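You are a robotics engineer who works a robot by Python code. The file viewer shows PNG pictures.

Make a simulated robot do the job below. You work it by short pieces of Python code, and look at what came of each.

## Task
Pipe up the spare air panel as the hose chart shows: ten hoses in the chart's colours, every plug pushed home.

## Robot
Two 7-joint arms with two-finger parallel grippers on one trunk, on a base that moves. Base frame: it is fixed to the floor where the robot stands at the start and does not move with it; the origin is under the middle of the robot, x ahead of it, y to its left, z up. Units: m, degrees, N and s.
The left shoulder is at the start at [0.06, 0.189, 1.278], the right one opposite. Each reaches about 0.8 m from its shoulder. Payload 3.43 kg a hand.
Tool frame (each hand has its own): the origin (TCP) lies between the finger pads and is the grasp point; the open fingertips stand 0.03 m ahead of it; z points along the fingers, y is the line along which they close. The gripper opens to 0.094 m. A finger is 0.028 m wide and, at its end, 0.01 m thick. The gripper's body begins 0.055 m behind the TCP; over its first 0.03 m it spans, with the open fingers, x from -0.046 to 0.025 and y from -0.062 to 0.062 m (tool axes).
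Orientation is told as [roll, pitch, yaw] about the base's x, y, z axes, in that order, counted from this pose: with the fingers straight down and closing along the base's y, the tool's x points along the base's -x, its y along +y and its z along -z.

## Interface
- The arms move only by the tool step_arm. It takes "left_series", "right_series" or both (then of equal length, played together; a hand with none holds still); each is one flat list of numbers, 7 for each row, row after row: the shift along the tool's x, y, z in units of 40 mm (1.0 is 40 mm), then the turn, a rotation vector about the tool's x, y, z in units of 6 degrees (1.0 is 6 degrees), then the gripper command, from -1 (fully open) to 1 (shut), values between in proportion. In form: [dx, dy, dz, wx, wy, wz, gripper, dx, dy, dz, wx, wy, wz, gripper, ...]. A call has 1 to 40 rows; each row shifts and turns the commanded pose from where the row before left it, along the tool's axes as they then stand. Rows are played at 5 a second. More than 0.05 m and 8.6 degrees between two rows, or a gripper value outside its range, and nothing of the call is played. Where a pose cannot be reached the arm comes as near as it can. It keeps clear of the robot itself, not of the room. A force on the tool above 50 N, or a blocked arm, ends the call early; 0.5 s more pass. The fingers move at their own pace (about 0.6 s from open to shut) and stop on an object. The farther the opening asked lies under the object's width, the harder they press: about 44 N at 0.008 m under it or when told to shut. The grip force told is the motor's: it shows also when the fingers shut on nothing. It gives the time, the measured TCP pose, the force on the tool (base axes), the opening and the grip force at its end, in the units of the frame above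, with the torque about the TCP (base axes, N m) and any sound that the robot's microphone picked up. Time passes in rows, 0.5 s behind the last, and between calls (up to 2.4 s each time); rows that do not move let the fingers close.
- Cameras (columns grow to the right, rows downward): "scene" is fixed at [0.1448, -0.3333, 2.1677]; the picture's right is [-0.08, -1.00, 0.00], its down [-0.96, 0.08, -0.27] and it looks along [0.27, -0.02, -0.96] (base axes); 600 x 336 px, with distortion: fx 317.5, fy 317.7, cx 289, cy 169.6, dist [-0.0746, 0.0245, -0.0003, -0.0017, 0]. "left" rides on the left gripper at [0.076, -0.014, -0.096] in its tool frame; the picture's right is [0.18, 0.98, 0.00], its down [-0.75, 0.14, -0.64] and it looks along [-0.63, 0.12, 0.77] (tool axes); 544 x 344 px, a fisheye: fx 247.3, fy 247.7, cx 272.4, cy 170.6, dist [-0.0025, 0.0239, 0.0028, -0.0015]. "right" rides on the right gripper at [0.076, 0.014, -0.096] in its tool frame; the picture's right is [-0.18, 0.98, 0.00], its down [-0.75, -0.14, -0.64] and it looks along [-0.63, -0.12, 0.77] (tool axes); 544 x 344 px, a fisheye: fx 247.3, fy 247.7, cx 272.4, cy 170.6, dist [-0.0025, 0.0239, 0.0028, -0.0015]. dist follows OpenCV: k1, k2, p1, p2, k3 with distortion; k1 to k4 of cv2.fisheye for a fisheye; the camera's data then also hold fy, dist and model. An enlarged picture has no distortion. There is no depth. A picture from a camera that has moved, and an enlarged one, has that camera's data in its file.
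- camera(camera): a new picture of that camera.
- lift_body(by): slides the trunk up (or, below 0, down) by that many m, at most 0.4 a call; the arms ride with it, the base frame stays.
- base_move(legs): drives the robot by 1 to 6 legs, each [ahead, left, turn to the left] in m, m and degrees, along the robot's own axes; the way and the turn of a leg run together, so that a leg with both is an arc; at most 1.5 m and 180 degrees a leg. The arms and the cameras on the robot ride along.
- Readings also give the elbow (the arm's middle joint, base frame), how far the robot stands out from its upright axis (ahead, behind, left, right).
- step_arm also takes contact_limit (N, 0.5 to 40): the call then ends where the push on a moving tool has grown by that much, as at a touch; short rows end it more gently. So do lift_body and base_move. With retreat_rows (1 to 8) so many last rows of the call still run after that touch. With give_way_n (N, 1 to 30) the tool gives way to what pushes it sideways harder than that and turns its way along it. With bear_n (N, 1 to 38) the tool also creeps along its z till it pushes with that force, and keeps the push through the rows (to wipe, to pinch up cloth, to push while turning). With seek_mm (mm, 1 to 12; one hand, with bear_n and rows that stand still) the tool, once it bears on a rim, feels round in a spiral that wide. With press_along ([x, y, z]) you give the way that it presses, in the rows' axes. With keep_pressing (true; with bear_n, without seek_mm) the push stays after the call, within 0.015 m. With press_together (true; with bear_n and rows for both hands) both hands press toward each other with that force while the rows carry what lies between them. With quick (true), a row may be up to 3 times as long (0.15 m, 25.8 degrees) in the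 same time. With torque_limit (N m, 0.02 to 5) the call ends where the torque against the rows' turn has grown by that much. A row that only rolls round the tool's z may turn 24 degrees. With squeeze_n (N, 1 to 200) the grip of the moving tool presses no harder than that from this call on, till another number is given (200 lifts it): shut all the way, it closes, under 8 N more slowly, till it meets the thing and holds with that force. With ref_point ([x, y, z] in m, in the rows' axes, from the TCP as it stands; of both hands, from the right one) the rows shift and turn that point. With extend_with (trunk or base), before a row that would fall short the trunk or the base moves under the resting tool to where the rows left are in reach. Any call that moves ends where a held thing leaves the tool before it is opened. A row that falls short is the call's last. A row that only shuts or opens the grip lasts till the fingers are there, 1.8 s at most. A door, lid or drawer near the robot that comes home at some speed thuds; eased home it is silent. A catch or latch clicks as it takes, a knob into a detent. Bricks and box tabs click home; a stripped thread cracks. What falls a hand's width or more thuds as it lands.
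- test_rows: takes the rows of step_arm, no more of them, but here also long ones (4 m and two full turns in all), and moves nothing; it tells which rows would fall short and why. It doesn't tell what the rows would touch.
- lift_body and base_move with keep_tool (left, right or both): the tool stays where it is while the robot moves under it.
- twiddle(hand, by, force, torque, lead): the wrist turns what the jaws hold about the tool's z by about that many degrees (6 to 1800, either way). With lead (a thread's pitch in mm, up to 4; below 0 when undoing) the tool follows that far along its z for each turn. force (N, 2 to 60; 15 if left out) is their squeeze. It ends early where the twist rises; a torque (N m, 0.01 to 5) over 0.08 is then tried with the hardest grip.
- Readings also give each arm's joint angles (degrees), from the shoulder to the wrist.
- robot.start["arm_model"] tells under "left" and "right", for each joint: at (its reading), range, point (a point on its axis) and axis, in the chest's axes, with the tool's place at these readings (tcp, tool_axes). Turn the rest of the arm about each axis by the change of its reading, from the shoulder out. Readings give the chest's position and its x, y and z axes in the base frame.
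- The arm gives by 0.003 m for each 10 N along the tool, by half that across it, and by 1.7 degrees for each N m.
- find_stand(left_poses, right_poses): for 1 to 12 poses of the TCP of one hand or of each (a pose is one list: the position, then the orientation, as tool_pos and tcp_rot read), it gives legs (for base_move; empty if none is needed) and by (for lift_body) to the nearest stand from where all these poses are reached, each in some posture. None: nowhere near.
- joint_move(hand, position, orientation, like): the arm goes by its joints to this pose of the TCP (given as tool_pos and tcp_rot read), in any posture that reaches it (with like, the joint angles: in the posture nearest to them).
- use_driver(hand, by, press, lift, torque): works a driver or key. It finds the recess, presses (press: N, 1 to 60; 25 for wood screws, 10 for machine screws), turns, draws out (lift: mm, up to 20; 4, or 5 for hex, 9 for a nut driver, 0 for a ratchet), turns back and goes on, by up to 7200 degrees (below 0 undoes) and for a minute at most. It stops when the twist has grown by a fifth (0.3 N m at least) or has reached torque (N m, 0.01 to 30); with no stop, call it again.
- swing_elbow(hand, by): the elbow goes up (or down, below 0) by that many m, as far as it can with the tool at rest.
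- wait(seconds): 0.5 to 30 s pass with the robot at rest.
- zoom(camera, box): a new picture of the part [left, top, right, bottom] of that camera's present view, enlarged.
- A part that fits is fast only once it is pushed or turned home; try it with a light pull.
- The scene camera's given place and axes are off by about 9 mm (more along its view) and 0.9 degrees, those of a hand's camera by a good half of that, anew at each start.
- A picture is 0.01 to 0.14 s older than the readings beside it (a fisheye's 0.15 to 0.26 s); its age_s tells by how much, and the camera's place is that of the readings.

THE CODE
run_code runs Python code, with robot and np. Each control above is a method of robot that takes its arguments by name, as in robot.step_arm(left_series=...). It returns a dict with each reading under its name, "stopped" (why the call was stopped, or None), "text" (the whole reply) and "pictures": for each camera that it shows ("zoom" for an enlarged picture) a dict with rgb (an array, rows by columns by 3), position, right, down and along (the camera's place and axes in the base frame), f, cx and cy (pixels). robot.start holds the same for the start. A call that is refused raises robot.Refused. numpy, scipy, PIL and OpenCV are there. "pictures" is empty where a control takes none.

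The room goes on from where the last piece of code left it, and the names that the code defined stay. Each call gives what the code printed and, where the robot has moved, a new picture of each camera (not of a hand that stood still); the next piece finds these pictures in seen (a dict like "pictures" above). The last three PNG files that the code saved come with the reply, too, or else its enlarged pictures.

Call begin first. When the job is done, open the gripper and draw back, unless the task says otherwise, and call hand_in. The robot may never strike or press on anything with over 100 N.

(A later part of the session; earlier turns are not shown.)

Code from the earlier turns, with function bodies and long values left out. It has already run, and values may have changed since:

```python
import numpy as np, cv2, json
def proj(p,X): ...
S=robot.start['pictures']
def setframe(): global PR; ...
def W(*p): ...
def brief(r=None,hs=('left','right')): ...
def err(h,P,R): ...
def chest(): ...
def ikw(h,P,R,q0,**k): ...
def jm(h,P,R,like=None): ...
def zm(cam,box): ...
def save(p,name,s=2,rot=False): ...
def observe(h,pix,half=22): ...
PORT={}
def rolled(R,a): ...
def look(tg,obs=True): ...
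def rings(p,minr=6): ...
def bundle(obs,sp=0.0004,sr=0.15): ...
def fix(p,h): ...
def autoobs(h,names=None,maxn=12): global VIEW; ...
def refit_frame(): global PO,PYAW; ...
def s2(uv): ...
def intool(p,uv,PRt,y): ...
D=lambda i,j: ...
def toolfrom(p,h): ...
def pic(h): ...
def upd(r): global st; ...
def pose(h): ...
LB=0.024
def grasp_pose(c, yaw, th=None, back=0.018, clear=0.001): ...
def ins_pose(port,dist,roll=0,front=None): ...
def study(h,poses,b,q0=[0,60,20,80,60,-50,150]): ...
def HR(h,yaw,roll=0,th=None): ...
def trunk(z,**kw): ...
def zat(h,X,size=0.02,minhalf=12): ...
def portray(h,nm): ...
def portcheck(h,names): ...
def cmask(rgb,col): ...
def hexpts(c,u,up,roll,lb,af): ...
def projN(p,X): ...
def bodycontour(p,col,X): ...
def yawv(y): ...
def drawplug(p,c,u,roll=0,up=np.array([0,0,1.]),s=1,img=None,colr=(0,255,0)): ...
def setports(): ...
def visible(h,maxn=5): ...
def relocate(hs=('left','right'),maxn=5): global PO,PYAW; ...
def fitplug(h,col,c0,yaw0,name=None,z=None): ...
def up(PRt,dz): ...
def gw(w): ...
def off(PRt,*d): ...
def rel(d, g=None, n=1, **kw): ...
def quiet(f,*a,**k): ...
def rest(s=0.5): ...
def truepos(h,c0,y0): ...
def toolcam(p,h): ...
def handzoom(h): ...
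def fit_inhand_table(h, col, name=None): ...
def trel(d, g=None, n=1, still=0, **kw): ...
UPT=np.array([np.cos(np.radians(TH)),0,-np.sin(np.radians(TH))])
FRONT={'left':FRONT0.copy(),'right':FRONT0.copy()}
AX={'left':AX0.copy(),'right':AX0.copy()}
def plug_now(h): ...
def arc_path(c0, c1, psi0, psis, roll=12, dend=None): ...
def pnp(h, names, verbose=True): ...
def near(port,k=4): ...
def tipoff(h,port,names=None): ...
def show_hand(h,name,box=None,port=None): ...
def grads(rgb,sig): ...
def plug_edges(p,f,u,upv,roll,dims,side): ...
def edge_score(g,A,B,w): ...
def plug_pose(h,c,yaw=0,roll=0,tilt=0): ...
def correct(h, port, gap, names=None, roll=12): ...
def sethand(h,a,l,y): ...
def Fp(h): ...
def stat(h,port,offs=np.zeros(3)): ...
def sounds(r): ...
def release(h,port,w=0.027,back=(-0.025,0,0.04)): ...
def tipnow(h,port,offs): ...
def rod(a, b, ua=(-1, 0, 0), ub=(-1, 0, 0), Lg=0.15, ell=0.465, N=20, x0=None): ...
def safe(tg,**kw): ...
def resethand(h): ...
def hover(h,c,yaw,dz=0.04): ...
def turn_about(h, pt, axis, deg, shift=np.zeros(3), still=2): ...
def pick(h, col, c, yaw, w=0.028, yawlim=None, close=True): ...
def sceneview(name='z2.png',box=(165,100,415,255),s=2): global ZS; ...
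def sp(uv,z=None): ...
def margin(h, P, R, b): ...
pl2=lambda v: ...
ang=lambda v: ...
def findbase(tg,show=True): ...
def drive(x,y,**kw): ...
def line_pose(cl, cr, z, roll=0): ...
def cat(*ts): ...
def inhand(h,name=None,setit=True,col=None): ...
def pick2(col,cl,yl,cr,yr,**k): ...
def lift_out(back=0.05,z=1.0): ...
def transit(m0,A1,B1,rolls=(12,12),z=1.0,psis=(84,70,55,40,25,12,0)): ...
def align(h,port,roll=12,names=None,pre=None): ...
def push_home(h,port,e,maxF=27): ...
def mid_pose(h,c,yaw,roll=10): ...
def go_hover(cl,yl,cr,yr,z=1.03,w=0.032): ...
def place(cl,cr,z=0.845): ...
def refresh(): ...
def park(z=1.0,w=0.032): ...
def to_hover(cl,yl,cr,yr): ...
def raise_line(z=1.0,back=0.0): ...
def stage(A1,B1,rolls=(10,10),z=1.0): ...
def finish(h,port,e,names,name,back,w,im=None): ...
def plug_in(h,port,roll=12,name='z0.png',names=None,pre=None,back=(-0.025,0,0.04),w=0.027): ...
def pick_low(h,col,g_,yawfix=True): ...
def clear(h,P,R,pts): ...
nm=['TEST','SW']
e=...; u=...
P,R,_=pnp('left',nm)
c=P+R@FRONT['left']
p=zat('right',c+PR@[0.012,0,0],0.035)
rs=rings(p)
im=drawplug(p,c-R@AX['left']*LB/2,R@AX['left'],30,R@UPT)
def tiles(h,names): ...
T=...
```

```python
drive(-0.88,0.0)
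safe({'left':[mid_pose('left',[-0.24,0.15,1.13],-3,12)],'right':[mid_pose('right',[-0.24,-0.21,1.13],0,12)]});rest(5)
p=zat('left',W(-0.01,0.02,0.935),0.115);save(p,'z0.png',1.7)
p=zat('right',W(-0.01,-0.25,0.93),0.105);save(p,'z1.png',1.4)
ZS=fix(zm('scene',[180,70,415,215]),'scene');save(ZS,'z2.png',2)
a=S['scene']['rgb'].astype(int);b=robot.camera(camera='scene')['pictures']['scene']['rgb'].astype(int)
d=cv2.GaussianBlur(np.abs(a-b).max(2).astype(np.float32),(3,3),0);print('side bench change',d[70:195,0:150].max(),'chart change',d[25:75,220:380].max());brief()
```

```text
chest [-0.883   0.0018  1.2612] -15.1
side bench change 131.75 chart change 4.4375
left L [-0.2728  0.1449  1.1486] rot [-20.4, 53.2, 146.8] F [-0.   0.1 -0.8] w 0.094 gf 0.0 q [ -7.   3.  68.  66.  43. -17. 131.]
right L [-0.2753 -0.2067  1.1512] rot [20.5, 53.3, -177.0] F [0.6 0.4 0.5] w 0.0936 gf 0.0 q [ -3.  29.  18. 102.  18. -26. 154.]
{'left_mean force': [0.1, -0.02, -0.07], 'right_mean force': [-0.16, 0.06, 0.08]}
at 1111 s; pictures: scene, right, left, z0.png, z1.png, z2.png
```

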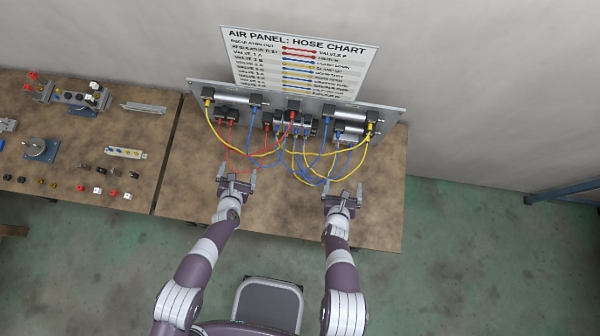

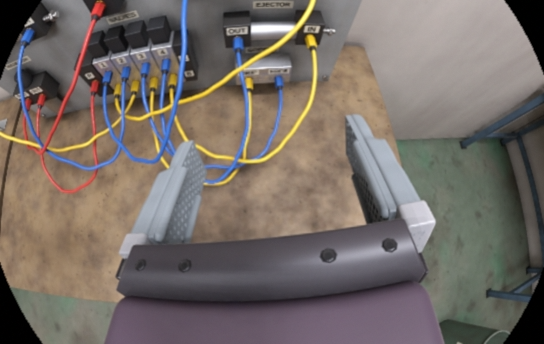

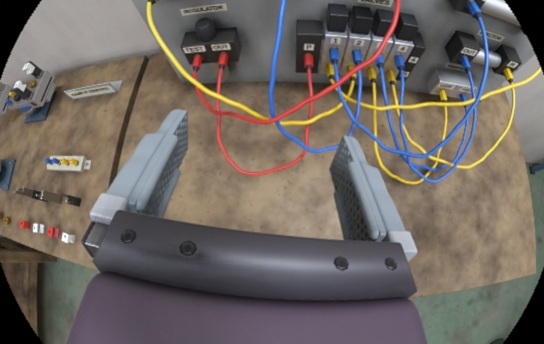

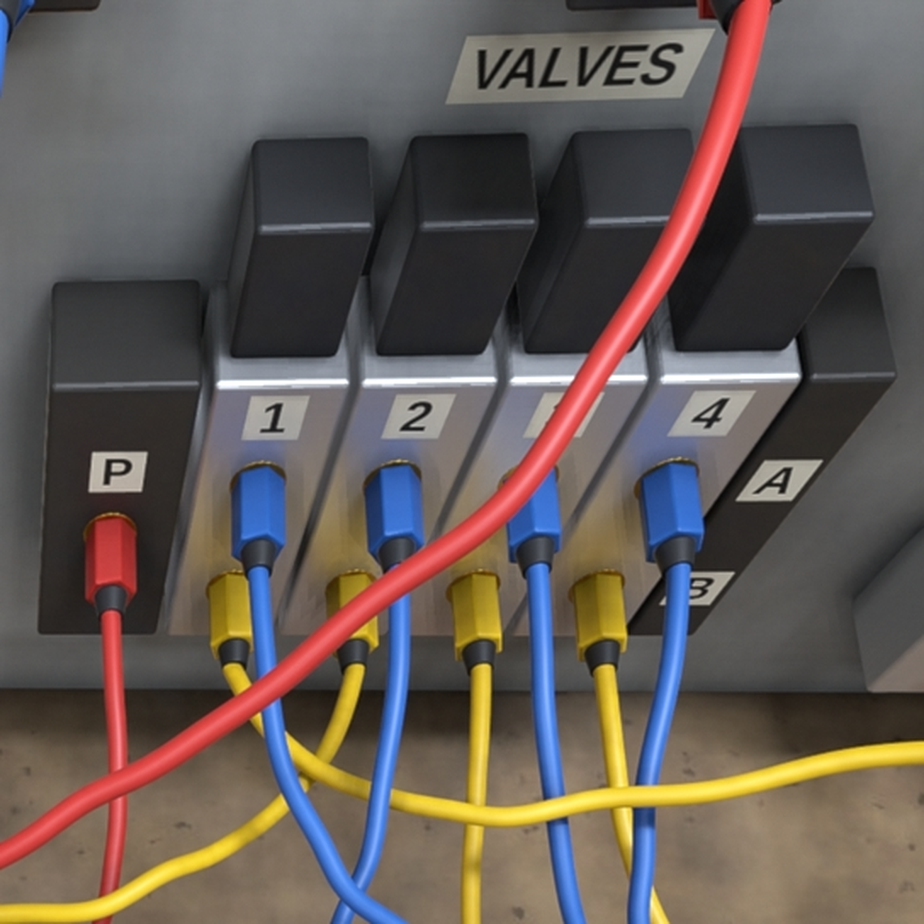

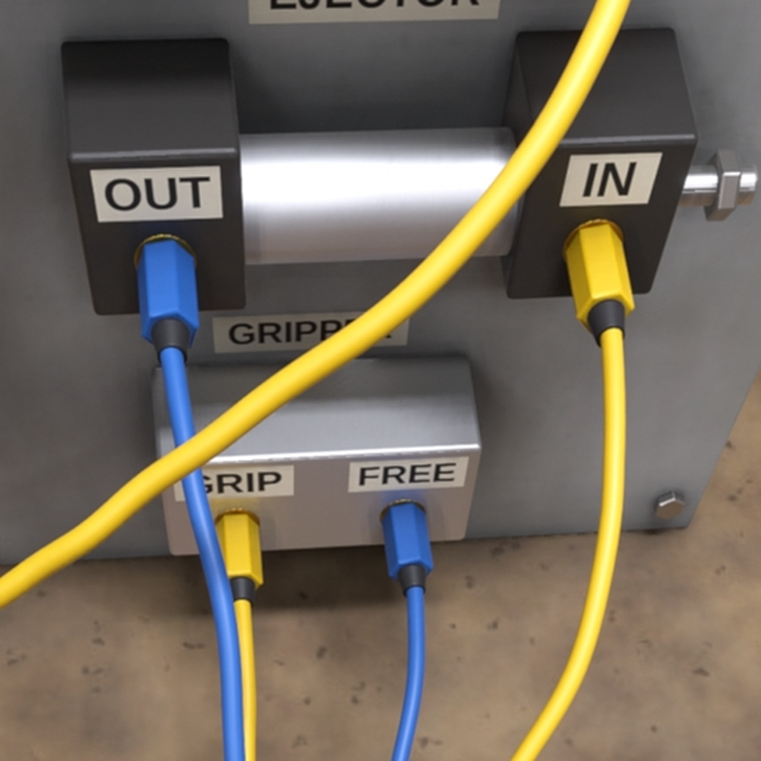

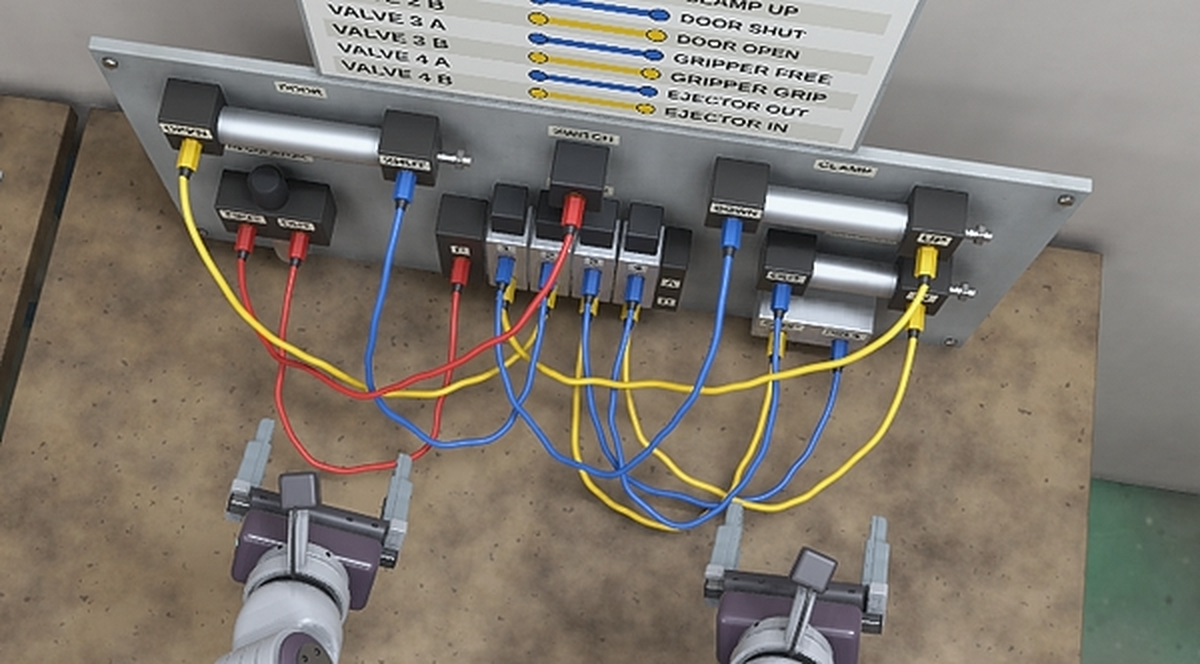

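```python
ys,xs=np.nonzero(d[70:205,0:150]>25);print(len(xs),xs.min(),xs.max(),ys.min()+70,ys.max()+70, 'items only',d[70:192,0:141].max())
im=np.hstack([a[60:215,0:190],b[60:215,0:190],np.repeat(np.clip(d[60:215,0:190]*3,0,255)[...,None],3,2)]).astype(np.uint8);save(im,'z0.png',2.2)
```

```text
162 129 149 190 204 items only 8.375
at 1111 s; pictures: z0.png
```

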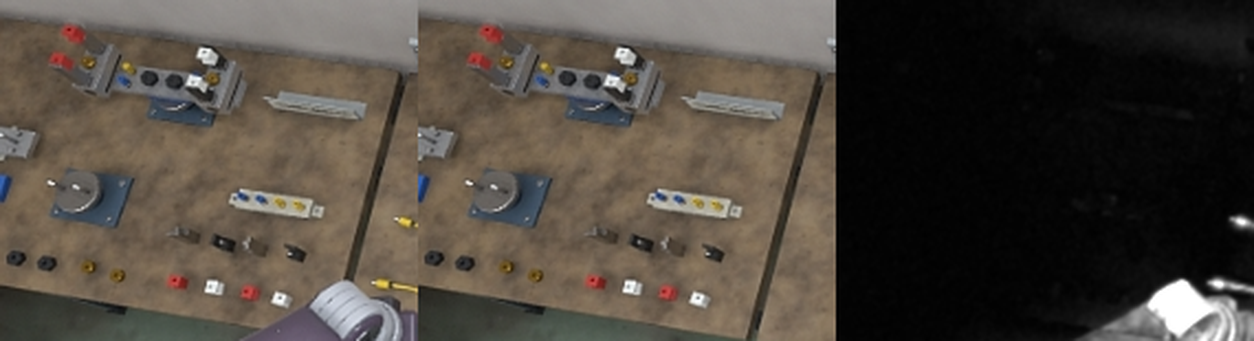

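Request:
hand_in()

```text
Handed in.
```

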